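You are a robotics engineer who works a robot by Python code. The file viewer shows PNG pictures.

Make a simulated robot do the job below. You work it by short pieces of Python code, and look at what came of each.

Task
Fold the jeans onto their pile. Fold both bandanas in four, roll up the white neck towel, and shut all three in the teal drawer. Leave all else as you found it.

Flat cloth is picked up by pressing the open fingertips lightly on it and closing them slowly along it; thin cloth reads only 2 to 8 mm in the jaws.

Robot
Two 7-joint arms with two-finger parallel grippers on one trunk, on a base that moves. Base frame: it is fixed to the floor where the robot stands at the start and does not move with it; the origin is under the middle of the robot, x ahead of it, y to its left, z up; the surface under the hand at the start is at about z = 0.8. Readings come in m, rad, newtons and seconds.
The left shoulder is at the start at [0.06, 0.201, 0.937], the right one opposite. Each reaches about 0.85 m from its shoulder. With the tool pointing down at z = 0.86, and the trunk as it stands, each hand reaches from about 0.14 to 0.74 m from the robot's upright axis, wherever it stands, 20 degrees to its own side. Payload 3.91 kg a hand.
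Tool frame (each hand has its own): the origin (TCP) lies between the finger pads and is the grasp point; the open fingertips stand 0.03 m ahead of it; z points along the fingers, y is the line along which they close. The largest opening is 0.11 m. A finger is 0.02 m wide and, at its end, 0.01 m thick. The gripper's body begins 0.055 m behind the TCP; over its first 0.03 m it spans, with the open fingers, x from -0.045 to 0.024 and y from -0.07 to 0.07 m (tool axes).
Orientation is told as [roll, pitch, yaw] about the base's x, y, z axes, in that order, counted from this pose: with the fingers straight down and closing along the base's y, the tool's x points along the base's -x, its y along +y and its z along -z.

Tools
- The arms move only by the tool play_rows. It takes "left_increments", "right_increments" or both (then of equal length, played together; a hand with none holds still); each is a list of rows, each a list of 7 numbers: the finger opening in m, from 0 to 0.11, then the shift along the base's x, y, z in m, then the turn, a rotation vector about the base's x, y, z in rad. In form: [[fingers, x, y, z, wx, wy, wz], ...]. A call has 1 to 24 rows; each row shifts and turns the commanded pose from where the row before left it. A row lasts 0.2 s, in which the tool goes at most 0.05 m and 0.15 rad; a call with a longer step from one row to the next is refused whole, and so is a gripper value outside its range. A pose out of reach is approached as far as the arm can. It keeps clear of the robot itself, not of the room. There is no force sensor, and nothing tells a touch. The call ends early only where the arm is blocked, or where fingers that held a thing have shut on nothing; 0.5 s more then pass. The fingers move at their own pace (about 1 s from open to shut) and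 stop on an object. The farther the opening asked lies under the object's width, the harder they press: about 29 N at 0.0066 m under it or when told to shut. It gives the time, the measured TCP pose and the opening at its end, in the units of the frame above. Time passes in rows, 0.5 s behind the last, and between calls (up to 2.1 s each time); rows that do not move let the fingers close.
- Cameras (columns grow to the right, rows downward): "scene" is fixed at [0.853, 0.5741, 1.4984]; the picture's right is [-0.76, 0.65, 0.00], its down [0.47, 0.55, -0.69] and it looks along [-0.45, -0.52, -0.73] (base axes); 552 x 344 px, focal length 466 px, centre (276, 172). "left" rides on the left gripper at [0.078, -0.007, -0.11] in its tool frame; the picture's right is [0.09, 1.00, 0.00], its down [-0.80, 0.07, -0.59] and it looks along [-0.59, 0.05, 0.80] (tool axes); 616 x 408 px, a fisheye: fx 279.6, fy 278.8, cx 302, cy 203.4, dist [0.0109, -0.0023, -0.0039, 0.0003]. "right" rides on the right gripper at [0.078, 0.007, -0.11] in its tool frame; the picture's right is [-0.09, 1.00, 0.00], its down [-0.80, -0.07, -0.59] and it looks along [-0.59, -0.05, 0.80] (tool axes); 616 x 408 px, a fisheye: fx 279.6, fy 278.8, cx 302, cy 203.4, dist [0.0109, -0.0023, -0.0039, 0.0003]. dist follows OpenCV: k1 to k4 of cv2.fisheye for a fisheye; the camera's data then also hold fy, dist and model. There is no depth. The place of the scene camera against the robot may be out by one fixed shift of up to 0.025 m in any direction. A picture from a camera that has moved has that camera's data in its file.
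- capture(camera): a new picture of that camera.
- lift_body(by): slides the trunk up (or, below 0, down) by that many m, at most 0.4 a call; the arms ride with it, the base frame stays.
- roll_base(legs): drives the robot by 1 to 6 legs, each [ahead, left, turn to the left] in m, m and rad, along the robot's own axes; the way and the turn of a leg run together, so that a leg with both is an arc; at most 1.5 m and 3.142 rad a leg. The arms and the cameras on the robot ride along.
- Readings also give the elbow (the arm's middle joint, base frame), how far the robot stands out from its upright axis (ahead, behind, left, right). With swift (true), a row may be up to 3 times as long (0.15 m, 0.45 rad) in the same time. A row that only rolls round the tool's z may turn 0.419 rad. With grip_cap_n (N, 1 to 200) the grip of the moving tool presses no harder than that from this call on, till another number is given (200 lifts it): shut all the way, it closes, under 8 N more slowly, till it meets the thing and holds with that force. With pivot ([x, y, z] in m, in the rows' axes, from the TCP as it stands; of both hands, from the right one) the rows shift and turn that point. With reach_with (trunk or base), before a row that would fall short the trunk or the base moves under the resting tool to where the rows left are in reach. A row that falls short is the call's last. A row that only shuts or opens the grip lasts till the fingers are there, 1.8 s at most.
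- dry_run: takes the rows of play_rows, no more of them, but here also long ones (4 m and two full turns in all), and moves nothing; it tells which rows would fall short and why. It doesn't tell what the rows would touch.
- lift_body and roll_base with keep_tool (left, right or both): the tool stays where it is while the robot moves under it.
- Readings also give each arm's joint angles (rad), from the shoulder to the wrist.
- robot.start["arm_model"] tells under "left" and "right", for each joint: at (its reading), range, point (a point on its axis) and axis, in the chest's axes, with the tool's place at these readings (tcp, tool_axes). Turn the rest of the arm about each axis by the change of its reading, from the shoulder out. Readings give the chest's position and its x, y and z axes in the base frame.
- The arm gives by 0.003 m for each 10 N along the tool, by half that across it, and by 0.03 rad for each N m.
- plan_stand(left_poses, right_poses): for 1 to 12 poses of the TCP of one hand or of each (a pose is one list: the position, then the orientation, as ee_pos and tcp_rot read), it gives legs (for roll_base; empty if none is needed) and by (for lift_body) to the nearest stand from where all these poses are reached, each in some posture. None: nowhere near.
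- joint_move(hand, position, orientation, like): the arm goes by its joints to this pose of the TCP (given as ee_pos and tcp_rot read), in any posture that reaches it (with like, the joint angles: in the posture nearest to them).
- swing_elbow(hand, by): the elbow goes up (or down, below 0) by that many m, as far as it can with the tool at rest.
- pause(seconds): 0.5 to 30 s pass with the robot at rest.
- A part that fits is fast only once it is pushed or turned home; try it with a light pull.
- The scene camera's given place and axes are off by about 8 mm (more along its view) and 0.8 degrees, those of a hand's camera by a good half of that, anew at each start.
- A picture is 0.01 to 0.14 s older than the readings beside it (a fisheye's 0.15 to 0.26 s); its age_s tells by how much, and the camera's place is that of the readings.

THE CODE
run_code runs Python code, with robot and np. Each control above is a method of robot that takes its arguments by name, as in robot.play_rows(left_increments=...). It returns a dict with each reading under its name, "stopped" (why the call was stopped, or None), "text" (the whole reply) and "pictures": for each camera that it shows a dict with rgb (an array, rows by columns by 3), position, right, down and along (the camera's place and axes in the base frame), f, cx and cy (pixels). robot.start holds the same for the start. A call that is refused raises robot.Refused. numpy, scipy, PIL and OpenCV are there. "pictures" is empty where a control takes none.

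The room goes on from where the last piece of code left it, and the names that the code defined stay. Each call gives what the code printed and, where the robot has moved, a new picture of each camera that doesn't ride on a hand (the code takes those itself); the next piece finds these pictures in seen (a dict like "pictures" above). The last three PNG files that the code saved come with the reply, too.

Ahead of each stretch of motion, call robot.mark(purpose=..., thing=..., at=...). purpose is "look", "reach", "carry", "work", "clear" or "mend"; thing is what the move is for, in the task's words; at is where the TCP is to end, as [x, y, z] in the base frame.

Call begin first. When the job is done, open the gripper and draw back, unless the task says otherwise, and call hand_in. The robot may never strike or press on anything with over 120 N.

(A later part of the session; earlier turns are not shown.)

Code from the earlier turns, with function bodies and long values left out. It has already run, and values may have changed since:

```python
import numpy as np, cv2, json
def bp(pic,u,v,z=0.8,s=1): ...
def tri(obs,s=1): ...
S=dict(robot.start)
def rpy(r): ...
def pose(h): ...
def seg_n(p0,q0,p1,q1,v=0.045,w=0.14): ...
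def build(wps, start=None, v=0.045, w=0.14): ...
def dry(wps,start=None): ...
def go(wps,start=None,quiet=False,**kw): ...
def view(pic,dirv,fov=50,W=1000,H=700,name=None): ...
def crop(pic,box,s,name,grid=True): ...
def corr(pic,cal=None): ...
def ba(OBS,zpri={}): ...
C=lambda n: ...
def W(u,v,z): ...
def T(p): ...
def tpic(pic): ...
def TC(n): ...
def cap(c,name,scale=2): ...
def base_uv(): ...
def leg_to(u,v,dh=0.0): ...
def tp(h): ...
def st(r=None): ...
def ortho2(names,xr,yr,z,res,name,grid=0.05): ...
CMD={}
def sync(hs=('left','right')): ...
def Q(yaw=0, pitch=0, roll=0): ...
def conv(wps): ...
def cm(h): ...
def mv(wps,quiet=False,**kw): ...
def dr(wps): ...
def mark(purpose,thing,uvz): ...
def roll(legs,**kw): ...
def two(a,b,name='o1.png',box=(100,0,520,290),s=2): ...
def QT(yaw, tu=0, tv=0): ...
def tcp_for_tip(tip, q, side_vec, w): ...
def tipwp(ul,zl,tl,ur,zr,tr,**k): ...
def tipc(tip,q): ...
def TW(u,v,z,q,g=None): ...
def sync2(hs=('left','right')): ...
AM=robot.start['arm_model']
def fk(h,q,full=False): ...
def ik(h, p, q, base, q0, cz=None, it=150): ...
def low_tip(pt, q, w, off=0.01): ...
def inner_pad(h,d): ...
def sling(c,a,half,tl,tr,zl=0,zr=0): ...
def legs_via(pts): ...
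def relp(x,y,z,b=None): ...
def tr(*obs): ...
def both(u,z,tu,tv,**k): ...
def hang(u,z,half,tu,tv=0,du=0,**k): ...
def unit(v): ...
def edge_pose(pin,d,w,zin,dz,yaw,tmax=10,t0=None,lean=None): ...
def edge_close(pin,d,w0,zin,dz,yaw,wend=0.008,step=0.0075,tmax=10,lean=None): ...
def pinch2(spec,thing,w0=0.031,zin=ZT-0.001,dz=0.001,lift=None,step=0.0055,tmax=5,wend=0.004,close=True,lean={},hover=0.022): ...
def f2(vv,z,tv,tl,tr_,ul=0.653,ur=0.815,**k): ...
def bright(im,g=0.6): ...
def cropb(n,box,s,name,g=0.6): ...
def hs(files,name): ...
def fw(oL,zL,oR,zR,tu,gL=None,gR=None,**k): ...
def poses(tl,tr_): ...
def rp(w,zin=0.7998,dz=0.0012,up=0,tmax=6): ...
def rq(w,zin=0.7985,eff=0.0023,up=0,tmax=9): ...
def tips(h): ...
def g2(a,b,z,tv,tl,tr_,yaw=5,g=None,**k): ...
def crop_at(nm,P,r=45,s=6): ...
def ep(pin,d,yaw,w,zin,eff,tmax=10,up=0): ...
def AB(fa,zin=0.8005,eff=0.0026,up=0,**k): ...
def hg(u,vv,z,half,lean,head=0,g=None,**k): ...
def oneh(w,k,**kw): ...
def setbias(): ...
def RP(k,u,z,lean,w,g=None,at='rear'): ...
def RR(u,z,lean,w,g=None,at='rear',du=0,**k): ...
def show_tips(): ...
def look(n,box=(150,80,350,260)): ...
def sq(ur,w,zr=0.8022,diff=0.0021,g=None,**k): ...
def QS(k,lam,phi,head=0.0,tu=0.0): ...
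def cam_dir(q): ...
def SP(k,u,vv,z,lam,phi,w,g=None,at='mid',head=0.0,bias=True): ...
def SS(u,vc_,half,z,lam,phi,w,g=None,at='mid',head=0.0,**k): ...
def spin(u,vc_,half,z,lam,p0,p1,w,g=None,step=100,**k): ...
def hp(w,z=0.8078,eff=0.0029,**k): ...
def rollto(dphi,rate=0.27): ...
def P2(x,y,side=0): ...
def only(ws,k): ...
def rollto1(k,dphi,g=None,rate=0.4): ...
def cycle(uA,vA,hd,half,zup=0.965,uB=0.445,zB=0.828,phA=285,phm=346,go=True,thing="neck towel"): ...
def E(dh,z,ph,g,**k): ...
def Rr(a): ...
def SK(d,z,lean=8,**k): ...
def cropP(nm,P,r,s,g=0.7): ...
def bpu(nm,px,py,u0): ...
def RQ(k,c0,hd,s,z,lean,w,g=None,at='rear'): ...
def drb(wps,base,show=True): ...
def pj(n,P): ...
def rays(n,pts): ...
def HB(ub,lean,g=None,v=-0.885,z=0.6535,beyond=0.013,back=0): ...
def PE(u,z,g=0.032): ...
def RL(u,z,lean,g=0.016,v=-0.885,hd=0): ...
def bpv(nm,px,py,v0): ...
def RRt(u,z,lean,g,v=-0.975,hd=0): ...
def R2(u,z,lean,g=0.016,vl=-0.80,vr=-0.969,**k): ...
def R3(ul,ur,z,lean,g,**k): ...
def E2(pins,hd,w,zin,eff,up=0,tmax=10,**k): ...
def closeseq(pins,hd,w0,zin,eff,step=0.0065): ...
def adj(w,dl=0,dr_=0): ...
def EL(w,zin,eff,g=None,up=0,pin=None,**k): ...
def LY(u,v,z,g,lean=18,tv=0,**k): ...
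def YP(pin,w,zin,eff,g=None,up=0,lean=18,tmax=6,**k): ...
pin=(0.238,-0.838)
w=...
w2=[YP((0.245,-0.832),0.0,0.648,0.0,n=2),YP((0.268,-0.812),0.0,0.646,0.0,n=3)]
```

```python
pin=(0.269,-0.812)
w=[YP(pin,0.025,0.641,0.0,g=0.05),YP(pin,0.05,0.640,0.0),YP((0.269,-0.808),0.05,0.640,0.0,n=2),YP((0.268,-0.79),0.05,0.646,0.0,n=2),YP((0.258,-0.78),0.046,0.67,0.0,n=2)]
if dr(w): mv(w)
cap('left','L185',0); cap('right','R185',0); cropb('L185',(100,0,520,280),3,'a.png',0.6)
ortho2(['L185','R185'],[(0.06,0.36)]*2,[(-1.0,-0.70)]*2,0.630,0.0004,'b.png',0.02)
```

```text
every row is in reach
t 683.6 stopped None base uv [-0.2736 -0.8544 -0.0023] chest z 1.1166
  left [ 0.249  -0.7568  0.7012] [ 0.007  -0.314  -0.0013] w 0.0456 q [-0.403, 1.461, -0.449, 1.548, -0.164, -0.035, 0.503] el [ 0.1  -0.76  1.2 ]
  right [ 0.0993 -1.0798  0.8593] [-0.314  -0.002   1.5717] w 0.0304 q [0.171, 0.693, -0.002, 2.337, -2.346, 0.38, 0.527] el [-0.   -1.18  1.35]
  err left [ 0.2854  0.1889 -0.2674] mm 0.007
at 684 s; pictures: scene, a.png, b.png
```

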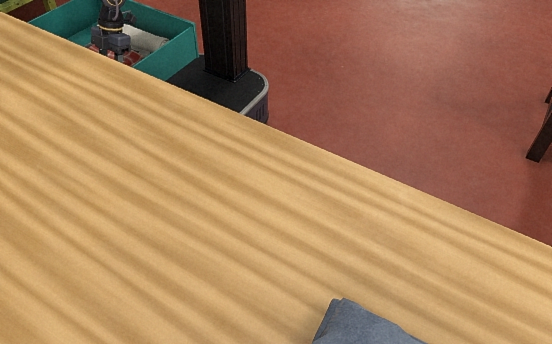

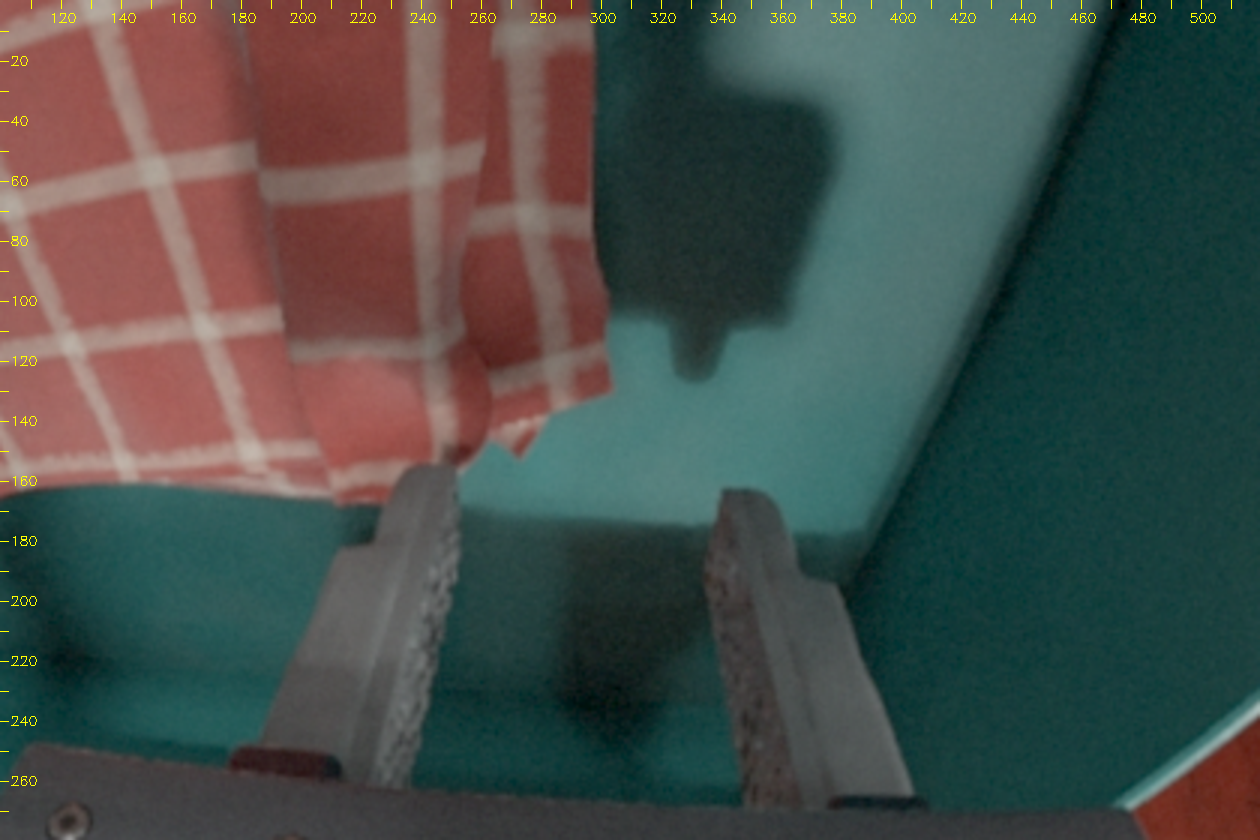

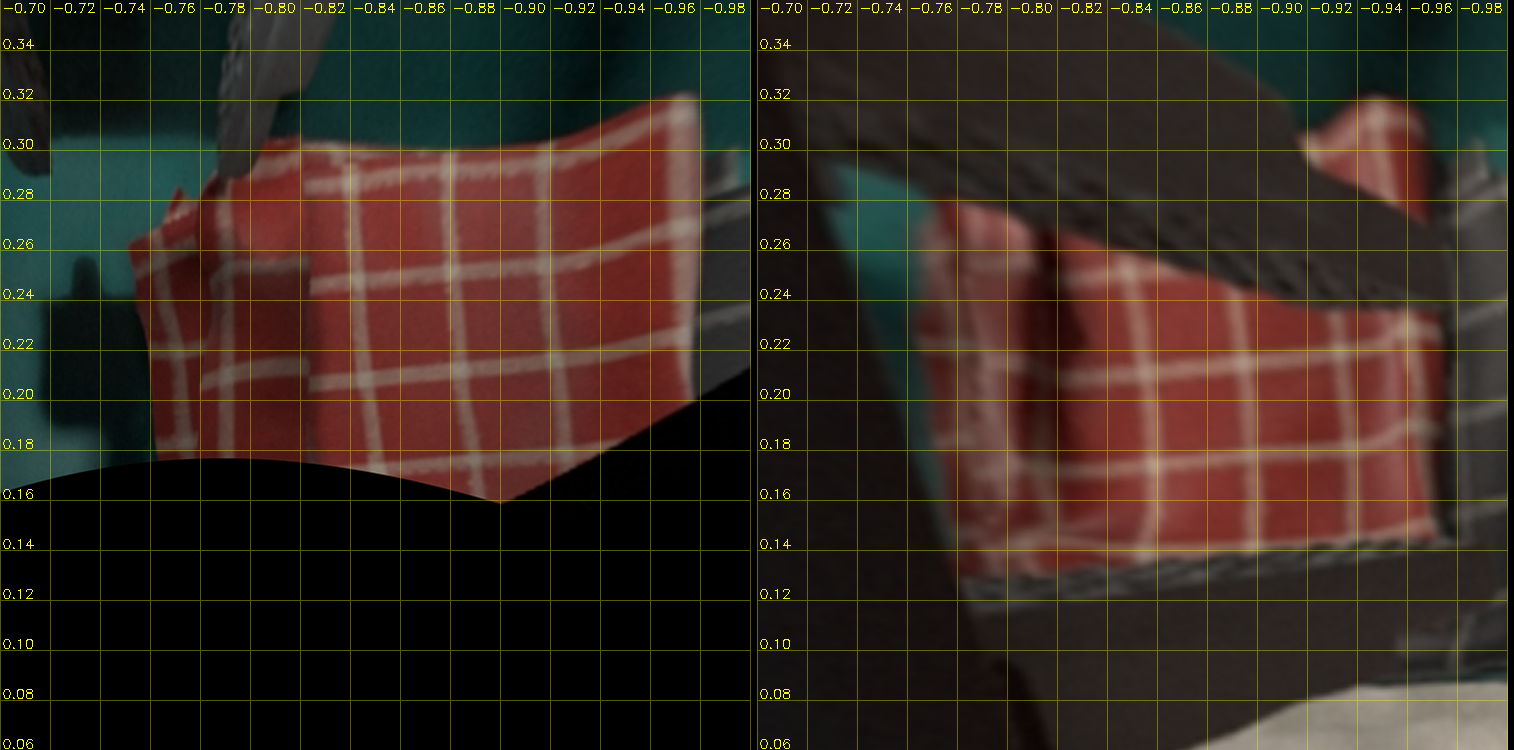

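```python
pin=(0.247,-0.776)
w=[YP(pin,0.040,0.6185,0.0023,up=0.018,n=2),YP(pin,0.040,0.6185,0.0023,n=3)]
if dr(w):
    mark("mend","red bandana",w[-1]['L'][0]); mv(w)
print(tips('left'))
cap('left','L186',0); cropb('L186',(160,30,480,250),4,'a.png',0.6)
```

```text
every row is in reach
t 684.9 stopped None base uv [-0.2736 -0.8544 -0.0023] chest z 1.1169
  left [ 0.2383 -0.754   0.6514] [-0.044  -0.321   0.0027] w 0.0405 q [-0.309, 1.571, -0.41, 1.484, -0.182, -0.134, 0.476] el [ 0.11 -0.75  1.15]
  right [ 0.0991 -1.0799  0.8594] [-0.316  -0.002   1.5717] w 0.0304 q [0.171, 0.693, -0.002, 2.335, -2.346, 0.38, 0.529] el [-0.   -1.18  1.35]
  err left [0.3238 0.6307 2.3378] mm 0.008
[[array([ 0.2476, -0.7753,  0.6238]), array([ 0.2475, -0.7853,  0.6242])], [array([ 0.248 , -0.7353,  0.6221]), array([ 0.2481, -0.7253,  0.6217])]]
at 685 s; pictures: scene, a.png
```

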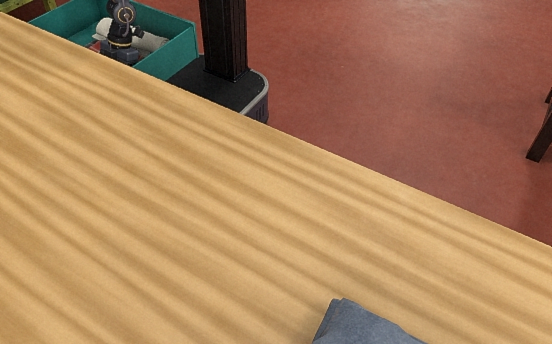

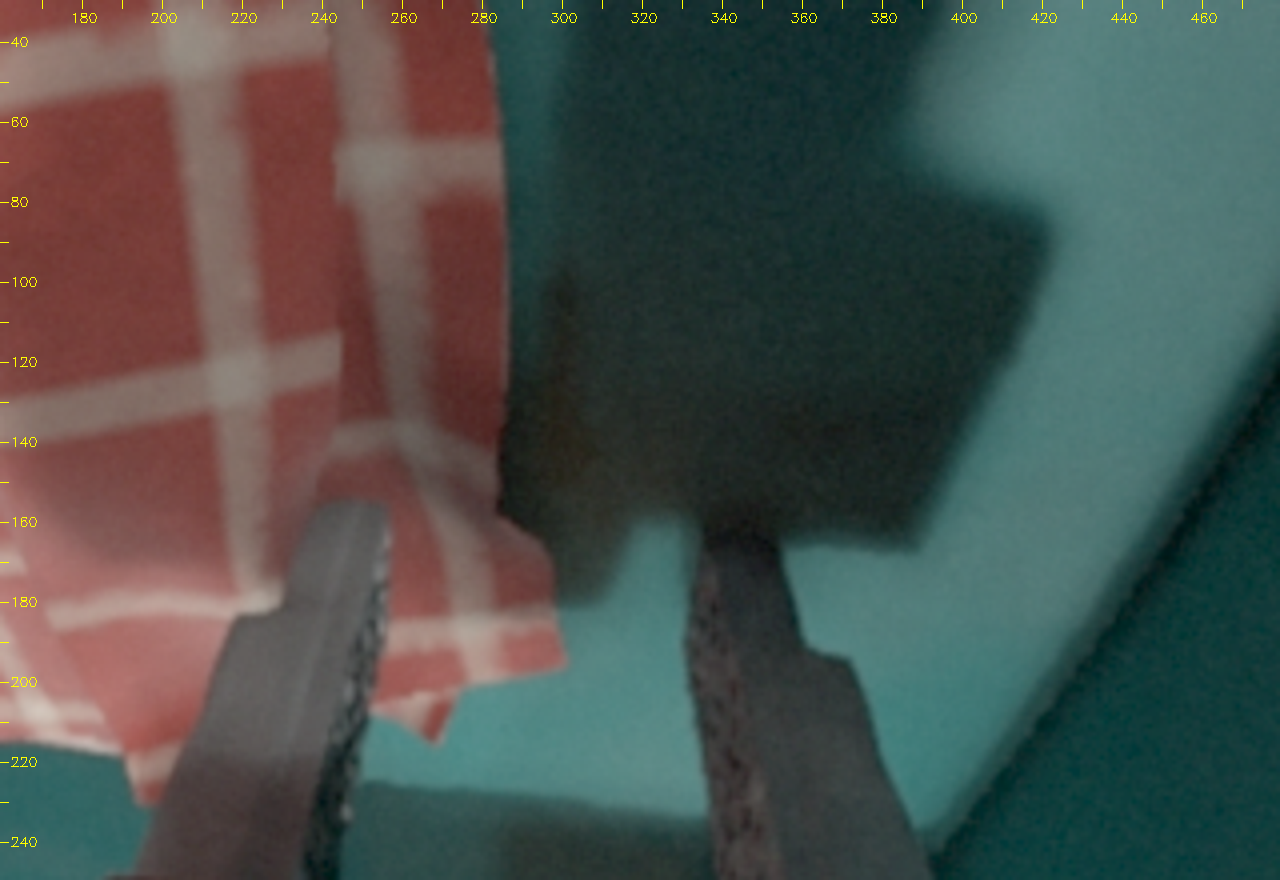

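```python
w=[YP(pin,x,0.6187,0.002) for x in (0.0333,0.0266,0.02,0.0133,0.0066)]+[YP(pin,0.0,0.619,0.001),YP(pin,0.0,0.621,0.0,n=2)]
w2=[YP((0.254,-0.778),0.0,0.634,0.0,n=2),YP((0.280,-0.789),0.0,0.632,0.0,n=3)]
if dr(w[:2]+w[-1:]+w2): mv(w,quiet=True); print(S['left_width']); mv(w2)
cap('left','L187',0); cropb('L187',(100,0,520,280),3,'a.png',0.6)
ortho2(['L187'],[(0.12,0.36)],[(-1.0,-0.70)],0.628,0.0004,'b.png',0.02)
```

```text
every row is in reach
0.0017
t 688.3 stopped None base uv [-0.2736 -0.8544 -0.0023] chest z 1.1167
  left [ 0.2707 -0.7862  0.6621] [ 0.003  -0.314   0.0027] w 0.0017 q [-0.401, 1.606, -0.443, 1.342, -0.112, 0.04, 0.513] el [ 0.1  -0.78  1.15]
  right [ 0.0993 -1.0799  0.8594] [-0.314  -0.002   1.5717] w 0.0304 q [0.171, 0.691, -0.002, 2.337, -2.346, 0.38, 0.529] el [-0.   -1.18  1.35]
  err left [-0.0541  0.8041 -1.3674] mm 0.005
at 688 s; pictures: scene, a.png, b.png
```

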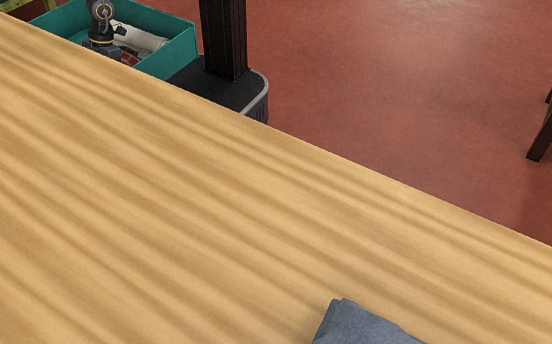

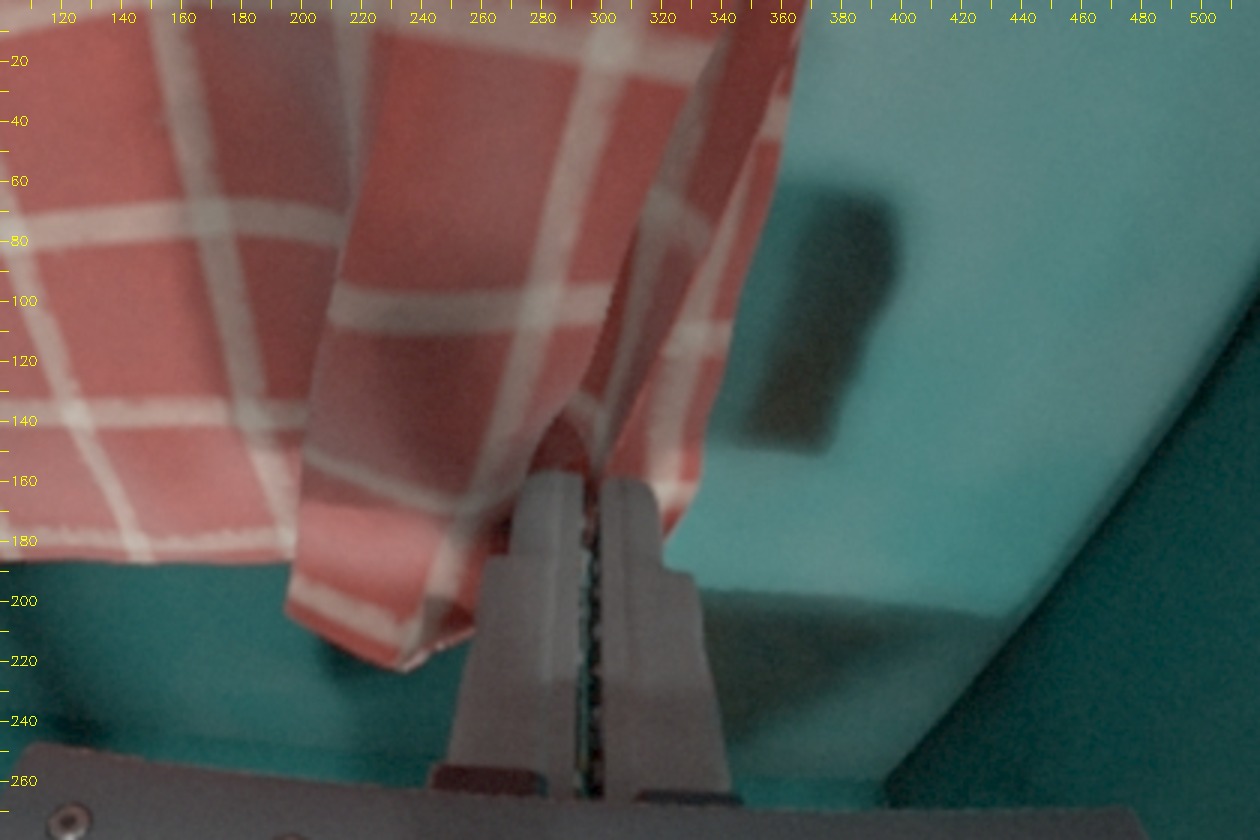

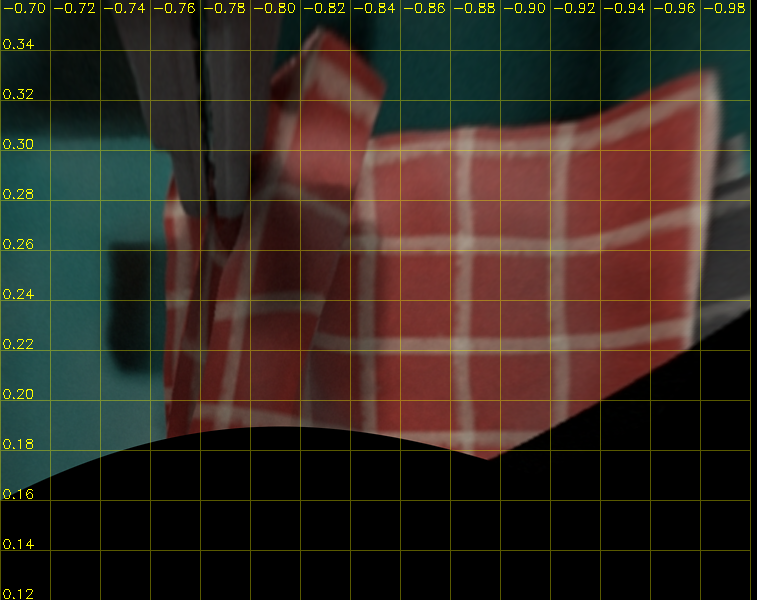

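```python
w=[YP((0.277,-0.778),0.0,0.626,0.0,n=2),YP((0.277,-0.776),0.02,0.627,0.0,g=0.03),YP((0.277,-0.772),0.03,0.630,0.0,n=2),YP((0.272,-0.757),0.03,0.642,0.0,n=2),YP((0.225,-0.775),0.03,0.72,0.0,lean=14,n=3)]
if dr(w): mv(w)
cap('left','L188',0); cap('right','R188',0); cropb('L188',(100,0,520,280),3,'a.png',0.6)
ortho2(['L188','R188'],[(0.06,0.36)]*2,[(-1.02,-0.72)]*2,0.630,0.0004,'b.png',0.02)
```

```text
every row is in reach
t 691.0 stopped None base uv [-0.2736 -0.8544 -0.0023] chest z 1.1166
  left [ 0.2179 -0.7594  0.7508] [ 0.005  -0.244   0.0007] w 0.0296 q [-0.452, 1.3, -0.424, 1.709, -0.143, 0.035, 0.459] el [ 0.08 -0.76  1.25]
  right [ 0.0994 -1.0798  0.8593] [-0.314  -0.002   1.5717] w 0.0304 q [0.171, 0.693, -0.002, 2.335, -2.346, 0.379, 0.527] el [-0.   -1.18  1.35]
  err left [ 0.1669  0.6105 -0.6071] mm 0.005
at 691 s; pictures: scene, a.png, b.png
```

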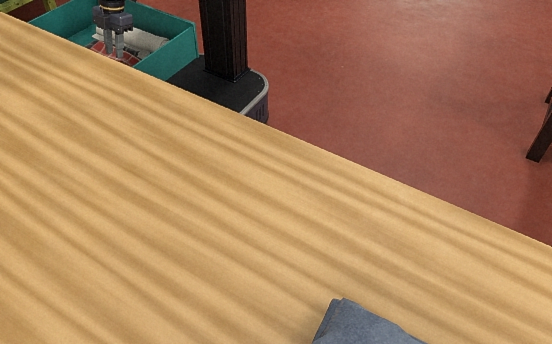

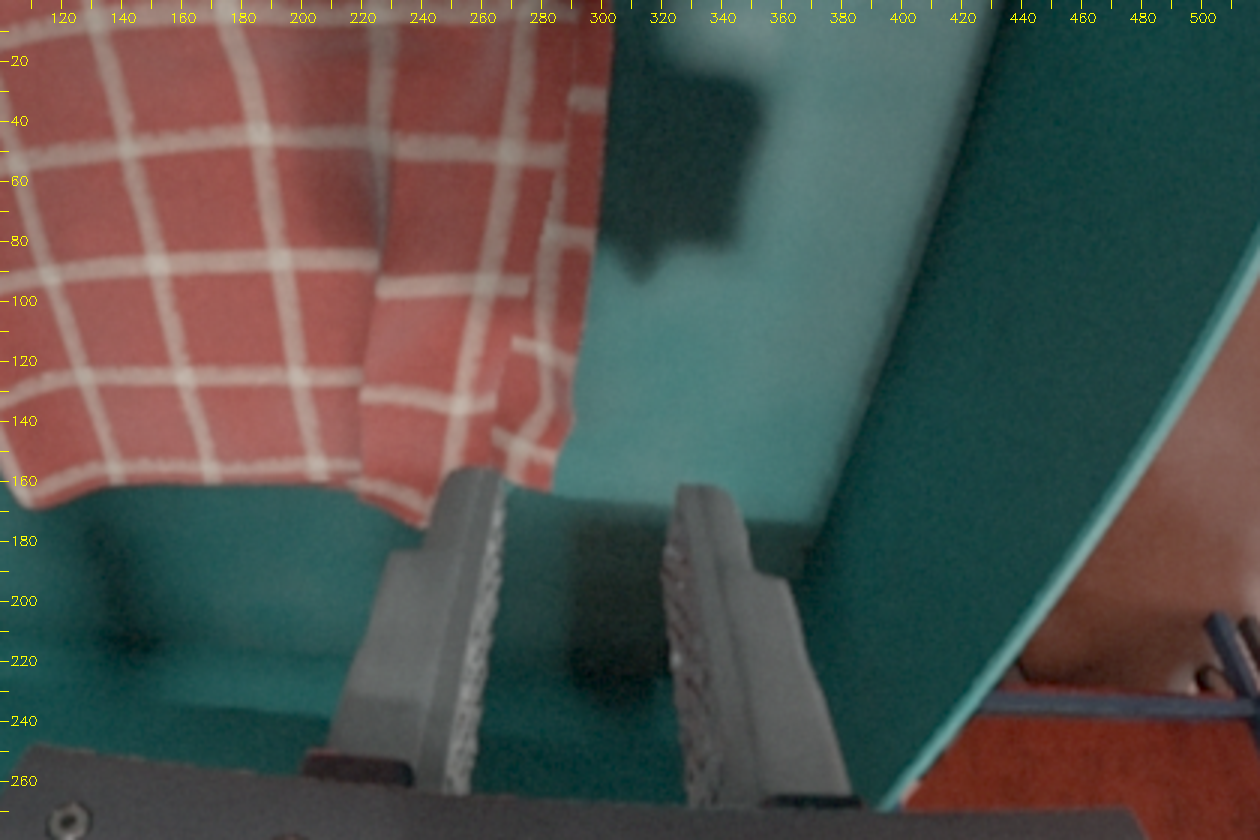

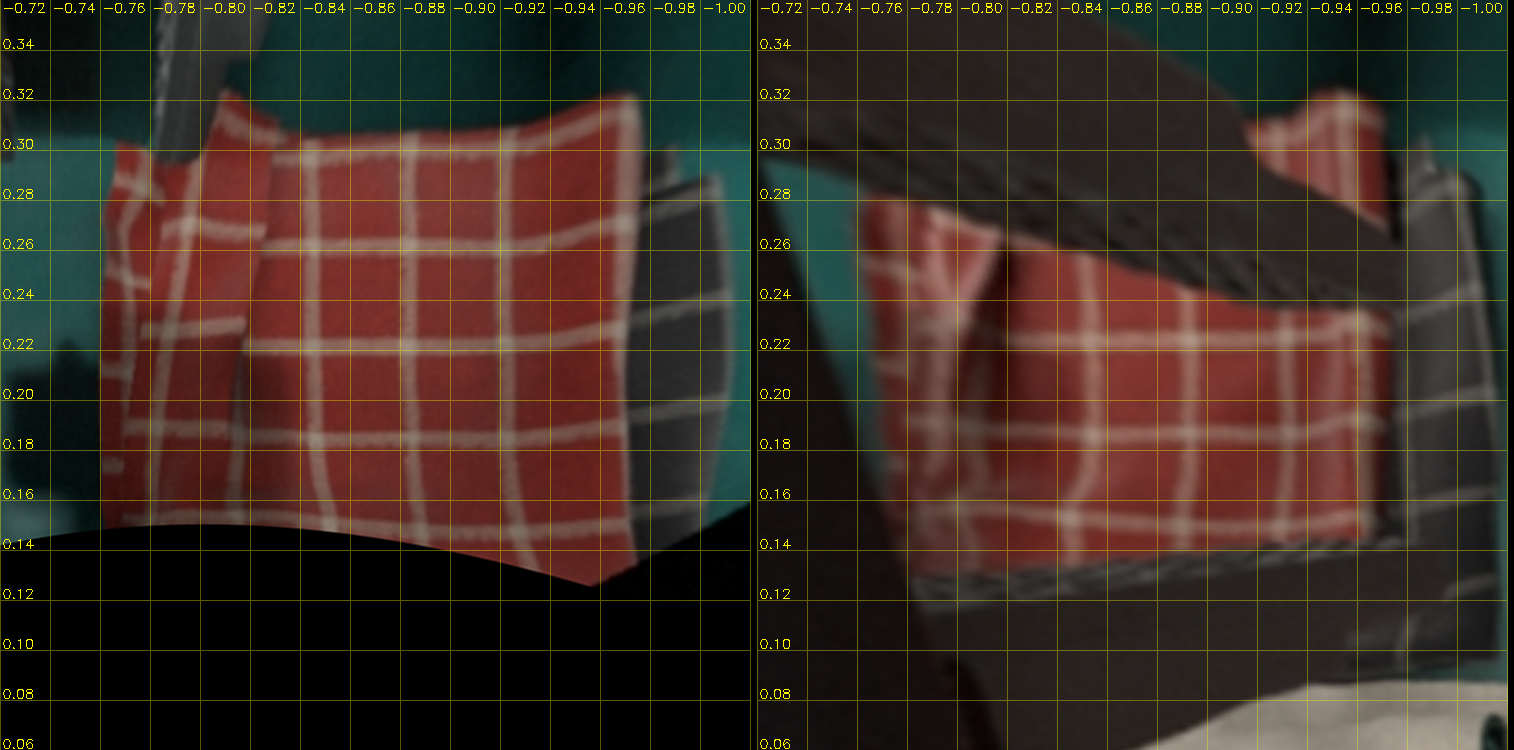

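```python
w=[dict(L=TW(0.17,-0.78,0.86,QT(-10,10,0),0.04))]
if dr(w):
    mark("clear","red bandana",(0.17,-0.78,0.89)); mv(w)
cap('left','L189',0); cap('right','R189',0); cap('scene','S189',0); cropb('L189',(60,0,480,280),3,'a.png',0.65); cropb('R189',(120,40,440,280),4,'c.png',0.65)
ortho2(['L189','R189'],[(-0.04,0.36)]*2,[(-1.08,-0.70)]*2,0.630,0.0005,'b.png',0.05)
```

```text
every row is in reach
t 692.4 stopped None base uv [-0.2735 -0.8545 -0.0023] chest z 1.1169
  left [ 0.1649 -0.7793  0.8891] [ 0.033  -0.173  -0.1743] w 0.0397 q [-0.618, 0.881, -0.382, 1.958, -0.332, 0.312, 0.489] el [-0.   -0.72  1.37]
  right [ 0.0994 -1.0799  0.8592] [-0.314  -0.002   1.5717] w 0.0304 q [0.171, 0.693, -0.002, 2.335, -2.346, 0.379, 0.527] el [-0.   -1.18  1.35]
  err left [ 0.1242  0.6788 -0.4442] mm 0.004
at 692 s; pictures: scene, a.png, c.png, b.png
```

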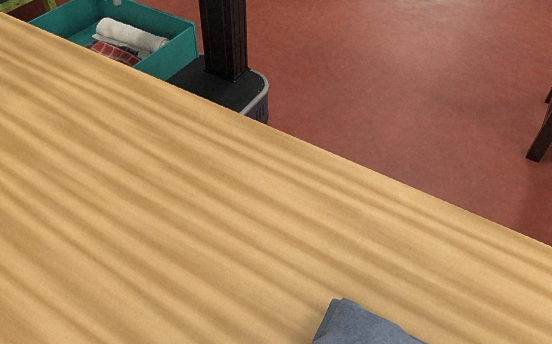

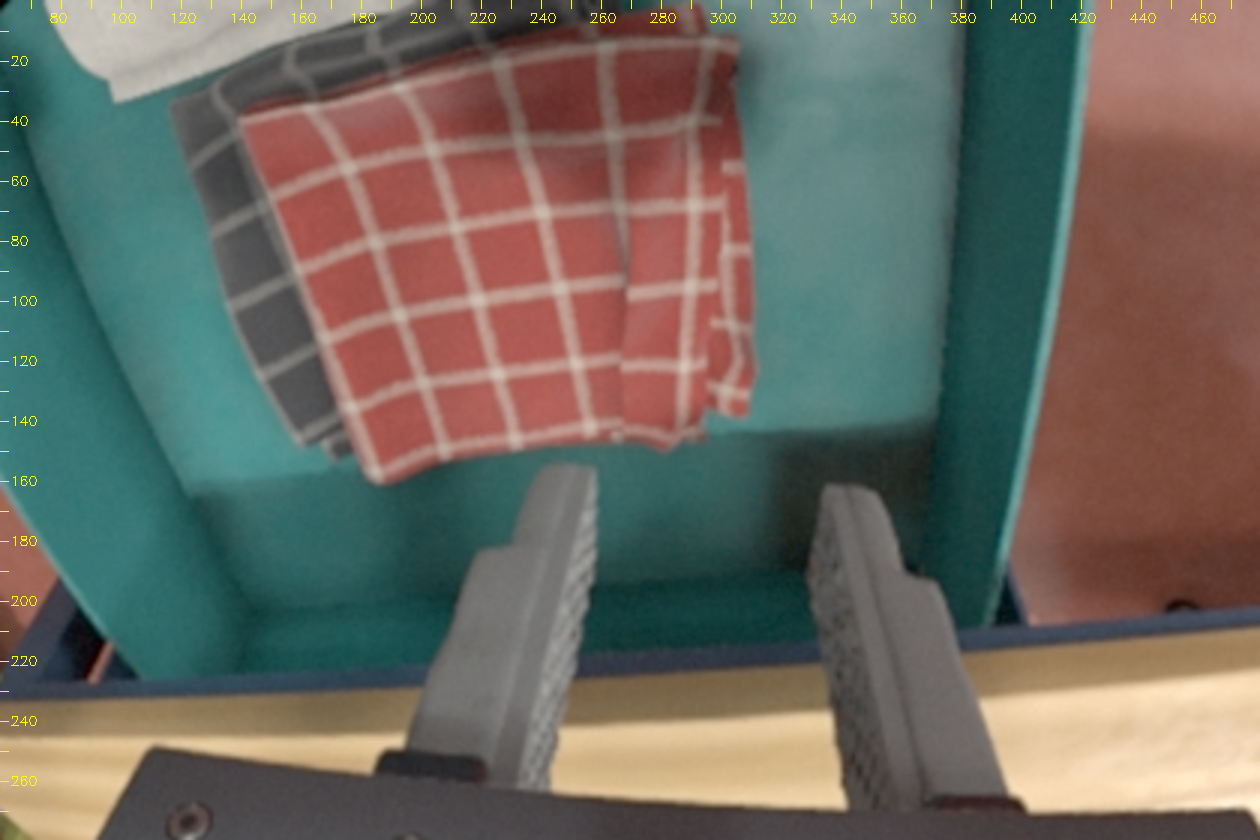

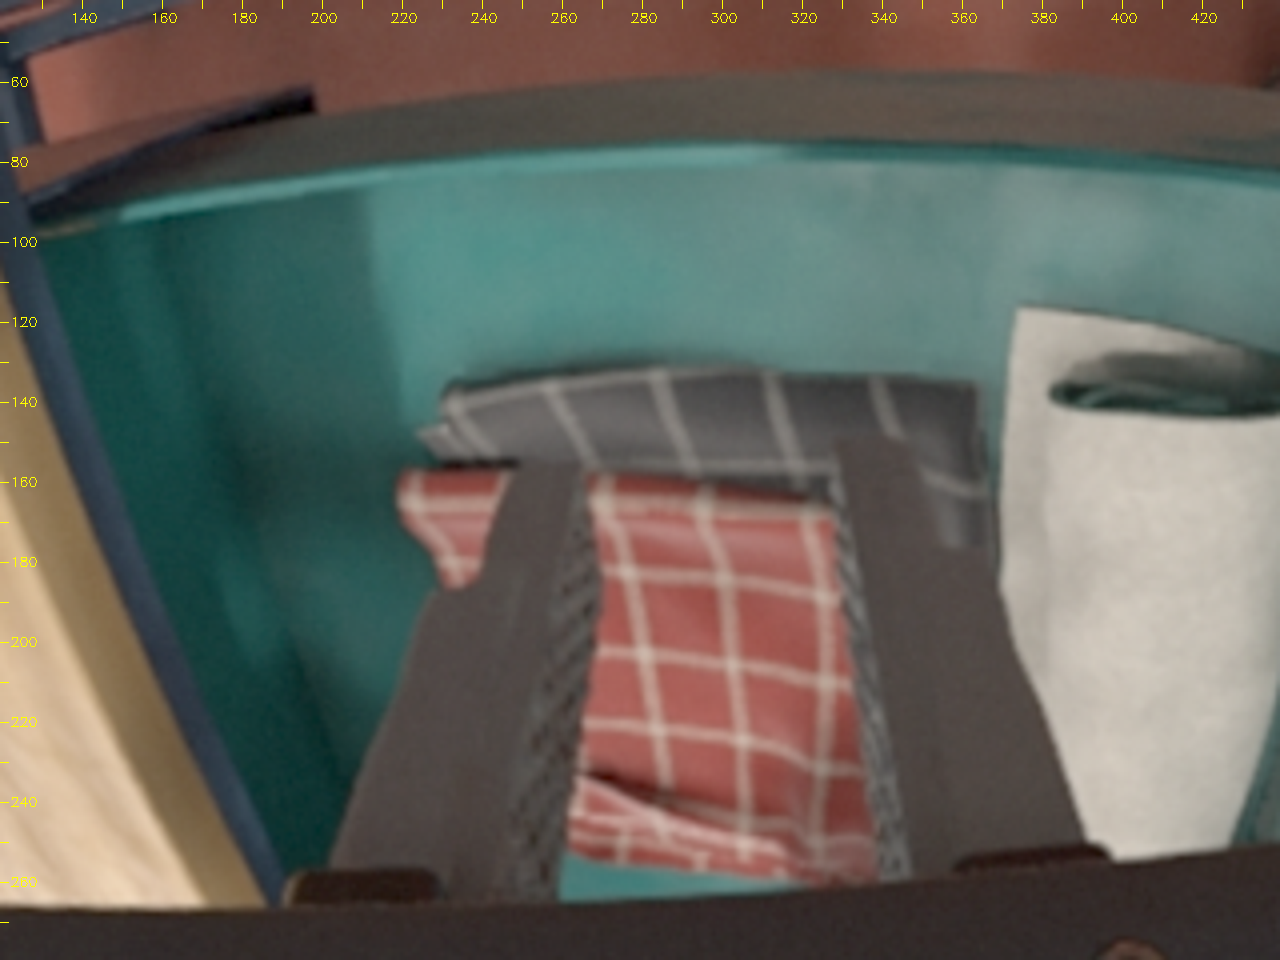

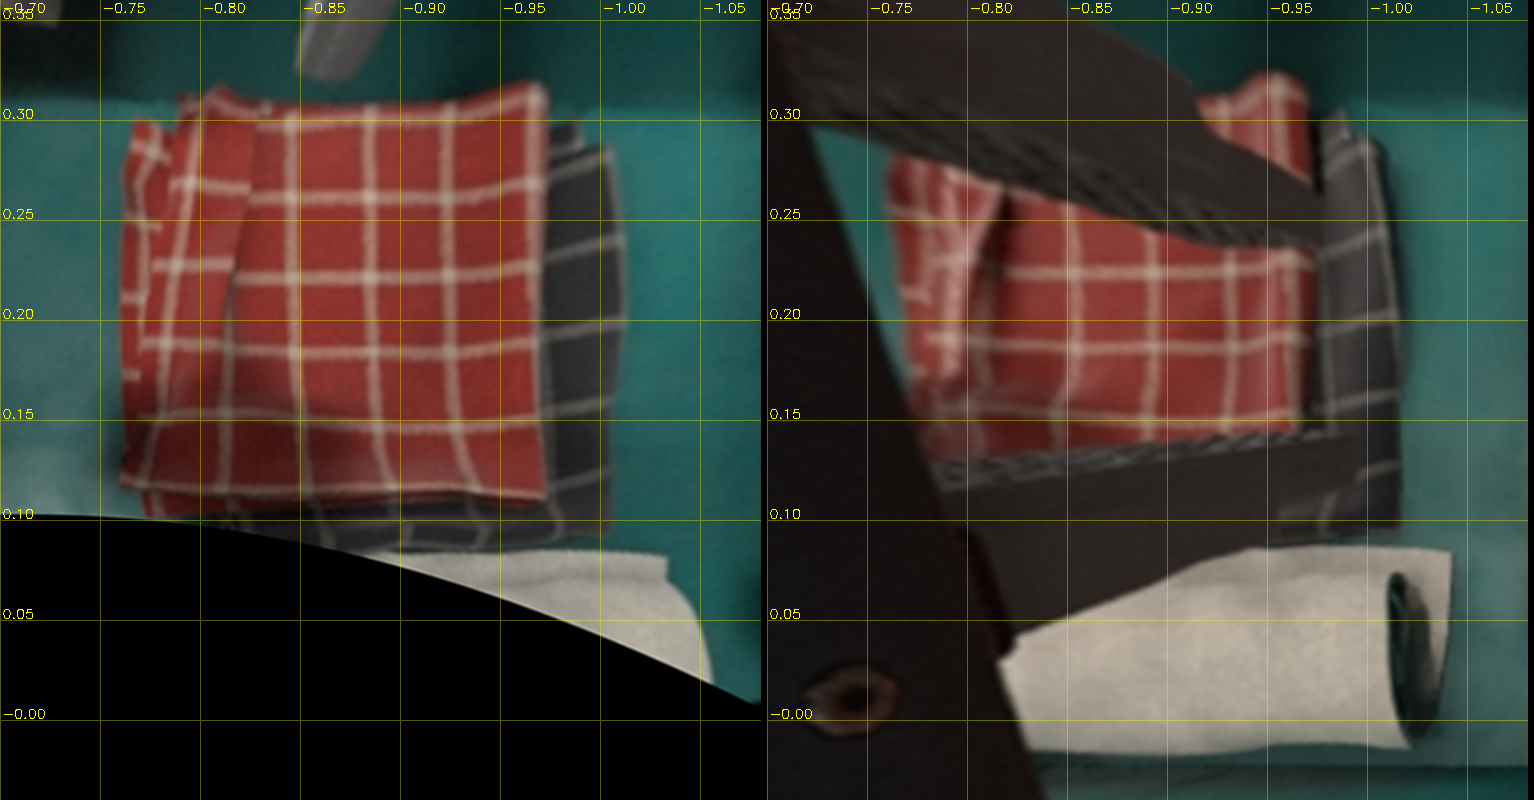

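```python
def HB(ub,lean,g=None,v=-0.885,z=0.651,beyond=0.013,back=0):
    q=QT(90,lean,0); a=np.radians(lean); d=np.array([np.sin(a),0,-np.cos(a)])
    return TW(*(np.array([ub,v,z])+(beyond-back)*d),q,g)
mark("reach","teal drawer",HB(-0.066,50)[0])
roll([leg_to(-0.445,-0.78,0)]); sync()
cap('left','L190',0); cap('right','R190',0); cropb('R190',(100,0,520,280),3,'a.png',0.7); cropb('L190',(0,0,420,280),3,'b.png',0.7)
w=[dict(L=TW(0.0,-0.62,0.87,QT(-10,10,0),0.04),R=(np.array([-0.10,-0.95,0.78]),QT(90,38,0),0.03)),dict(R=HB(-0.066,50,0.03,back=0.045,v=-0.89))]
dr(w+[dict(R=HB(-0.066,50,0.03)),dict(R=HB(0.1,50,0.0)),dict(R=HB(0.31,50,0.0))])
```

```text
t 694.2 stopped None base uv [-0.4415 -0.7785  0.0007] chest z 1.1169
  left [-0.0046 -0.7039  0.8888] [ 0.033  -0.173  -0.1703] w 0.0397 q [-0.616, 0.883, -0.38, 1.957, -0.33, 0.312, 0.487] el [-0.17 -0.65  1.37]
  right [-0.0699 -1.0047  0.8595] [-0.316  -0.002   1.5747] w 0.0304 q [0.171, 0.693, -0.002, 2.335, -2.346, 0.38, 0.529] el [-0.17 -1.1   1.35]
right hand would fall short: row 1, 2, 3, 4, 5 (row 1: joint 5 at its end (1 is at the shoulder); short by 0.02 m and 0.07 rad; another posture of the arm reaches the last pose; with reach_with the robot looks for a place from which the rows are in reach)
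at 694 s; pictures: scene, a.png, b.png
```

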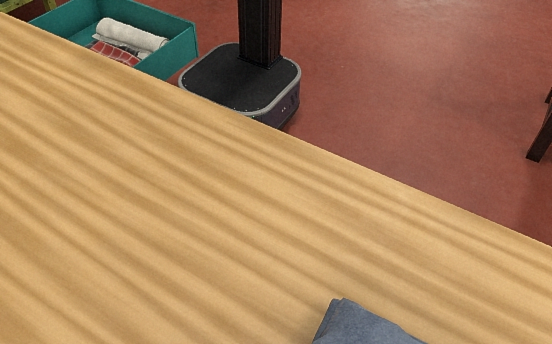

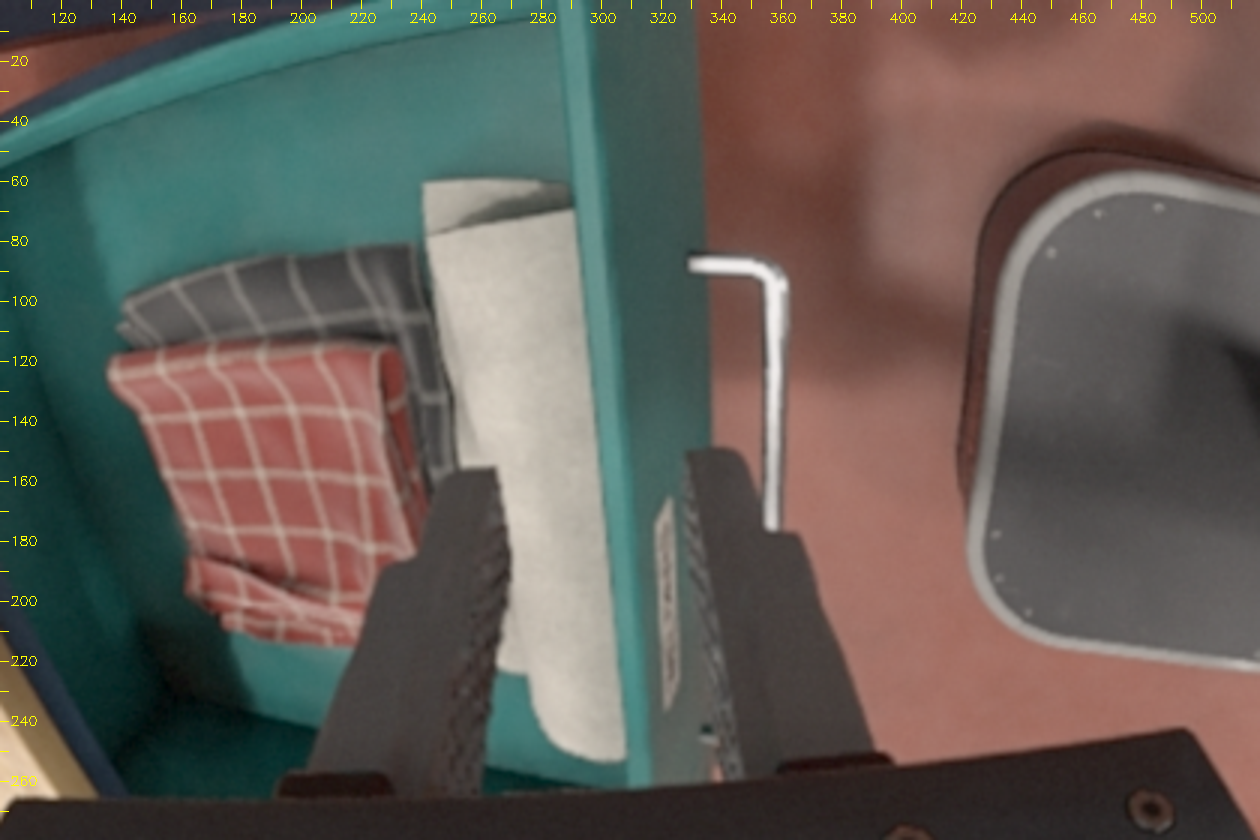

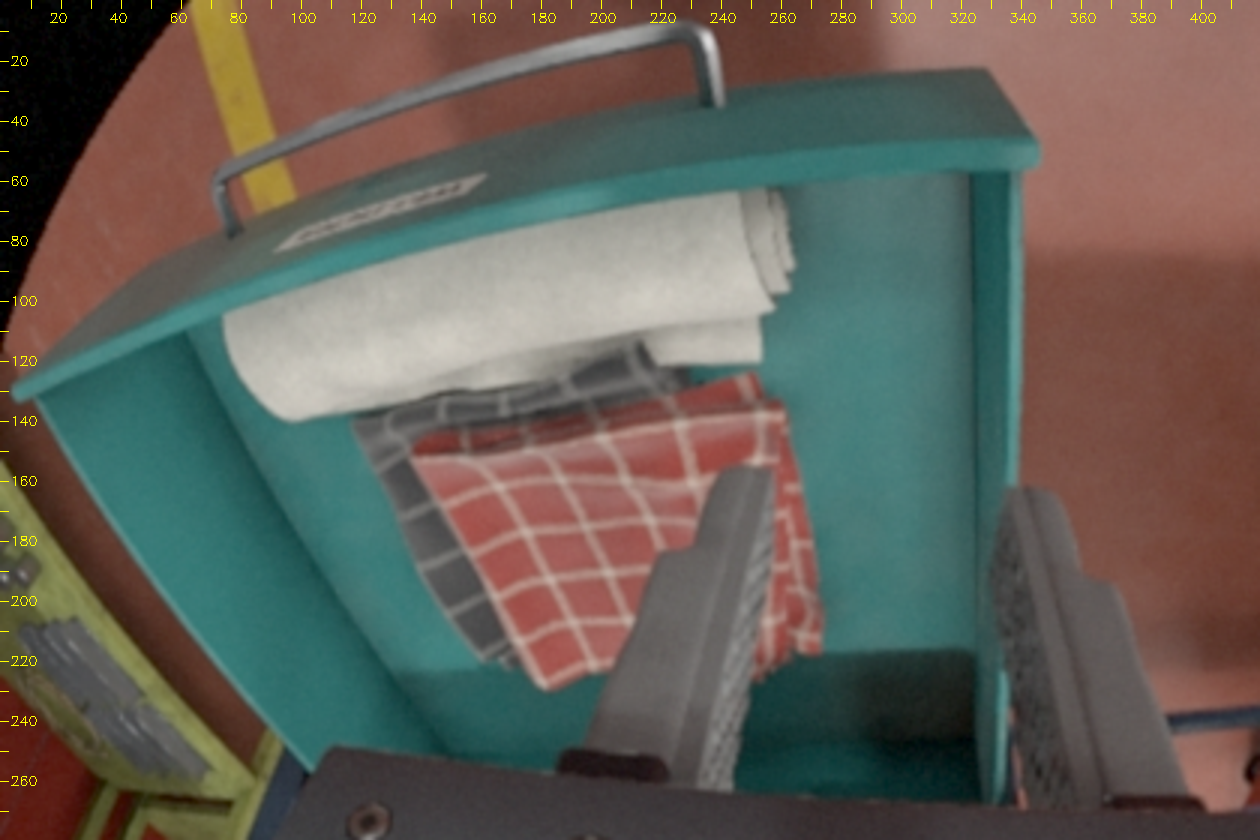

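```python
print(tr(('R190',357,91),('L190',73,61)), T(bp(C('R190'),357.5,170,0.651)), T(bp(C('L190'),160,26,0.651)))
for v in (-0.95,-0.92,-0.885):
    for mid in ([(np.array([-0.07,-1.0,0.82]),QT(90,45,0),0.03)],[(np.array([-0.09,-1.0,0.76]),QT(90,48,0),0.03)]):
        print(v,mid[0][0]); dr([dict(R=m) for m in mid]+[dict(R=HB(-0.066,50,0.03,back=0.045,v=v)),dict(R=HB(-0.066,50,0.03,v=v)),dict(R=HB(0.1,50,0.0,v=v)),dict(R=HB(0.31,50,0.0,v=v))])
```

```text
(array([-0.0668, -1.002 ,  0.6491]), array([0.0006, 0.0006])) [-0.069 -0.902  0.651] [-0.0686 -0.8529  0.651 ]
-0.95 [-0.07 -1.    0.82]
right hand would fall short: row 1, 2, 3, 4, 5 (row 1: joint 5 at its end (1 is at the shoulder); short by 0.009 m and 0.105 rad; another posture of the arm reaches the last pose; with reach_with the robot looks for a place from which the rows are in reach)
-0.95 [-0.09 -1.    0.76]
right hand would fall short: row 1, 2, 3, 4, 5 (row 1: joint 5 at its end (1 is at the shoulder); short by 0.046 m and 0.227 rad; another posture of the arm reaches the last pose; with reach_with the robot looks for a place from which the rows are in reach)
-0.92 [-0.07 -1.    0.82]
right hand would fall short: row 1, 2, 3, 4, 5 (row 1: joint 5 at its end (1 is at the shoulder); short by 0.009 m and 0.105 rad; another posture of the arm reaches the last pose; with reach_with the robot looks for a place from which the rows are in reach)
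-0.92 [-0.09 -1.    0.76]
right hand would fall short: row 1, 2, 3, 4, 5 (row 1: joint 5 at its end (1 is at the shoulder); short by 0.046 m and 0.227 rad; another posture of the arm reaches the last pose; with reach_with the robot looks for a place from which the rows are in reach)
-0.885 [-0.07 -1.    0.82]
right hand would fall short: row 1, 2, 3, 4, 5 (row 1: joint 5 at its end (1 is at the shoulder); short by 0.009 m and 0.105 rad; another posture of the arm reaches the last pose; with reach_with the robot looks for a place from which the rows are in reach)
-0.885 [-0.09 -1.    0.76]
right hand would fall short: row 1, 2, 3, 4, 5 (row 1: joint 5 at its end (1 is at the shoulder); short by 0.046 m and 0.227 rad; another posture of the arm reaches the last pose; with reach_with the robot looks for a place from which the rows are in reach)
at 694 s; pictures: scene
```

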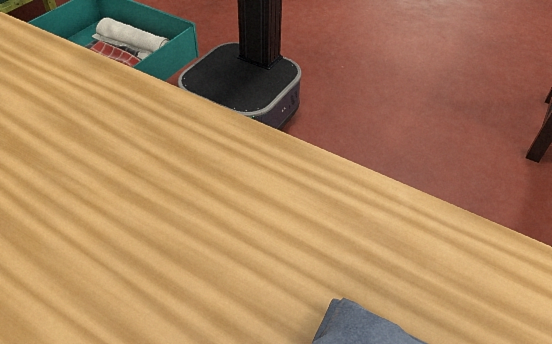

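```python
print(AM['right']['range'])
def tryw(ws):
    rows,cur=build(conv(ws),CMD,v=10,w=3); r=robot.dry_run(**{h+'_increments':rows[h][:24] for h in rows}); return r['text'][:150]
for v in (-0.885,-0.83):
  for lean in (50,42):
    for mid in ([(np.array([-0.08,v-0.02,0.82]),QT(90,22,0),0.03)],[(np.array([-0.085,v,0.77]),QT(90,25,0),0.03)],[(np.array([-0.05,v,0.82]),QT(90,30,0),0.03)]):
        print(v,lean,mid[0][0],tryw([dict(R=m,L=TW(0.0,-0.58,0.87,QT(-10,10,0),0.04)) for m in mid]+[dict(R=HB(-0.068,lean,0.03,back=0.045,v=v)),dict(R=HB(-0.068,lean,0.03,v=v)),dict(R=HB(0.1,lean,0.0,v=v)),dict(R=HB(0.31,50,0.0,v=v))]))
```

```text
[[-2.25147, 2.25147], [-1.46608, 2.05949], [-2.56563, 2.56563], [0.03491, 2.6529], [-2.86234, 2.86234], [-2.00713, 2.00713], [-3.00197, 3.00197]]
-0.885 50 [-0.08  -0.905  0.82 ] right hand would fall short: row 2, 3 (row 2: the arm would meet the robot's body; short by 0.066 m and 0.244 rad; another posture of the arm reaches 
-0.885 50 [-0.085 -0.885  0.77 ] right hand would fall short: row 2, 3 (row 2: the arm would meet the robot's body; short by 0.047 m and 0.244 rad; another posture of the arm reaches 
-0.885 50 [-0.05  -0.885  0.82 ] right hand would fall short: row 2, 3 (row 2: the arm would meet the robot's body; short by 0.066 m and 0.157 rad; another posture of the arm reaches 
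-0.885 42 [-0.08  -0.905  0.82 ] right hand would fall short: row 2 (row 2: the arm would meet the robot's body; short by 0.04 m and 0.105 rad; another posture of the arm reaches the 
-0.885 42 [-0.085 -0.885  0.77 ] right hand would fall short: row 2 (row 2: the arm would meet the robot's body; short by 0.029 m and 0.105 rad; another posture of the arm reaches the
-0.885 42 [-0.05  -0.885  0.82 ] right hand would fall short: row 2 (row 2: the arm would meet the robot's body; short by 0.04 m and 0.052 rad; another posture of the arm reaches the 
-0.83 50 [-0.08 -0.85  0.82] right hand would fall short: row 2, 3 (row 2: the arm would meet the robot's body; short by 0.066 m and 0.244 rad; another posture of the arm reaches 
-0.83 50 [-0.085 -0.83   0.77 ] right hand would fall short: row 2, 3 (row 2: the arm would meet the robot's body; short by 0.047 m and 0.244 rad; another posture of the arm reaches 
-0.83 50 [-0.05 -0.83  0.82] right hand would fall short: row 2, 3 (row 2: the arm would meet the robot's body; short by 0.066 m and 0.157 rad; another posture of the arm reaches 
-0.83 42 [-0.08 -0.85  0.82] right hand would fall short: row 2 (row 2: the arm would meet the robot's body; short by 0.04 m and 0.105 rad; another posture of the arm reaches the 
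-0.83 42 [-0.085 -0.83   0.77 ] right hand would fall short: row 2 (row 2: the arm would meet the robot's body; short by 0.029 m and 0.105 rad; another posture of the arm reaches the
-0.83 42 [-0.05 -0.83  0.82] right hand would fall short: row 2 (row 2: the arm would meet the robot's body; short by 0.04 m and 0.052 rad; another posture of the arm reaches the
at 694 s; pictures: scene
```

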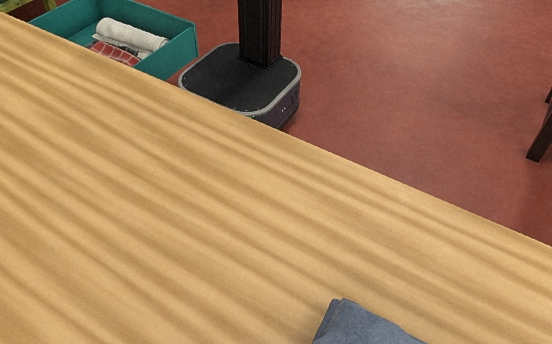

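```python
Lp=TW(0.0,-0.58,0.87,QT(-10,10,0),0.04)
for v in (-0.885,):
  for lean in (33,37):
    ws=[dict(R=(np.array([-0.10,v-0.015,0.79]),QT(90,24,0),0.027),L=Lp),dict(R=HB(-0.068,lean,0.027,back=0.04,v=v)),dict(R=HB(-0.068,lean,0.027,v=v)),dict(R=HB(0.1,45,0.0,v=v)),dict(R=HB(0.2,48,0.0,v=v)),dict(R=HB(0.31,48,0.0,v=v))]
    print(v,lean,tryw(ws))
```

```text
-0.885 33 every row is in reach
-0.885 37 right hand would fall short: row 2 (row 2: the arm would meet the robot's body; short by 0.015 m and 0.035 rad; another posture of the arm reaches the
at 694 s; pictures: scene
```

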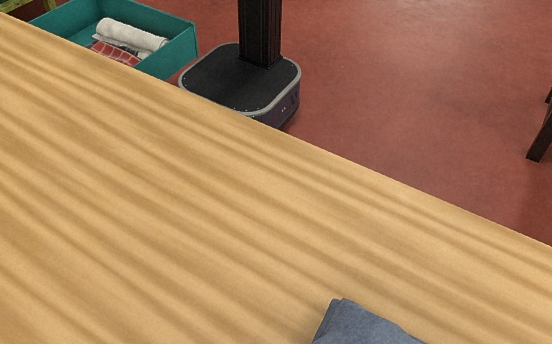

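```python
w=[dict(R=(np.array([-0.10,-0.90,0.79]),QT(90,24,0),0.027),L=Lp),dict(R=HB(-0.068,33,0.027,back=0.035))]
if dr(w):
    mark("reach","teal drawer",HB(-0.068,33)[0]); mv(w)
cap('right','R191',0); cropb('R191',(100,0,520,280),3,'a.png',0.7)
```

```text
every row is in reach
t 696.6 stopped None base uv [-0.4416 -0.7785  0.0007] chest z 1.1162
  left [-0.005  -0.5805  0.8996] [ 0.031  -0.173  -0.1793] w 0.0397 q [-0.29, 0.689, -0.365, 2.042, -0.429, 0.29, 0.218] el [-0.18 -0.55  1.38]
  right [-0.0956 -0.8842  0.6948] [-0.574  -0.002   1.5697] w 0.0265 q [0.169, 1.588, 0.133, 2.121, -2.829, 1.243, 1.047] el [-0.05 -1.03  1.09]
  err right [0.7144 0.8002 0.1891] mm 0.003
  err left [ 0.2018 -0.478   0.0558] mm 0.002
at 697 s; pictures: scene, a.png
```

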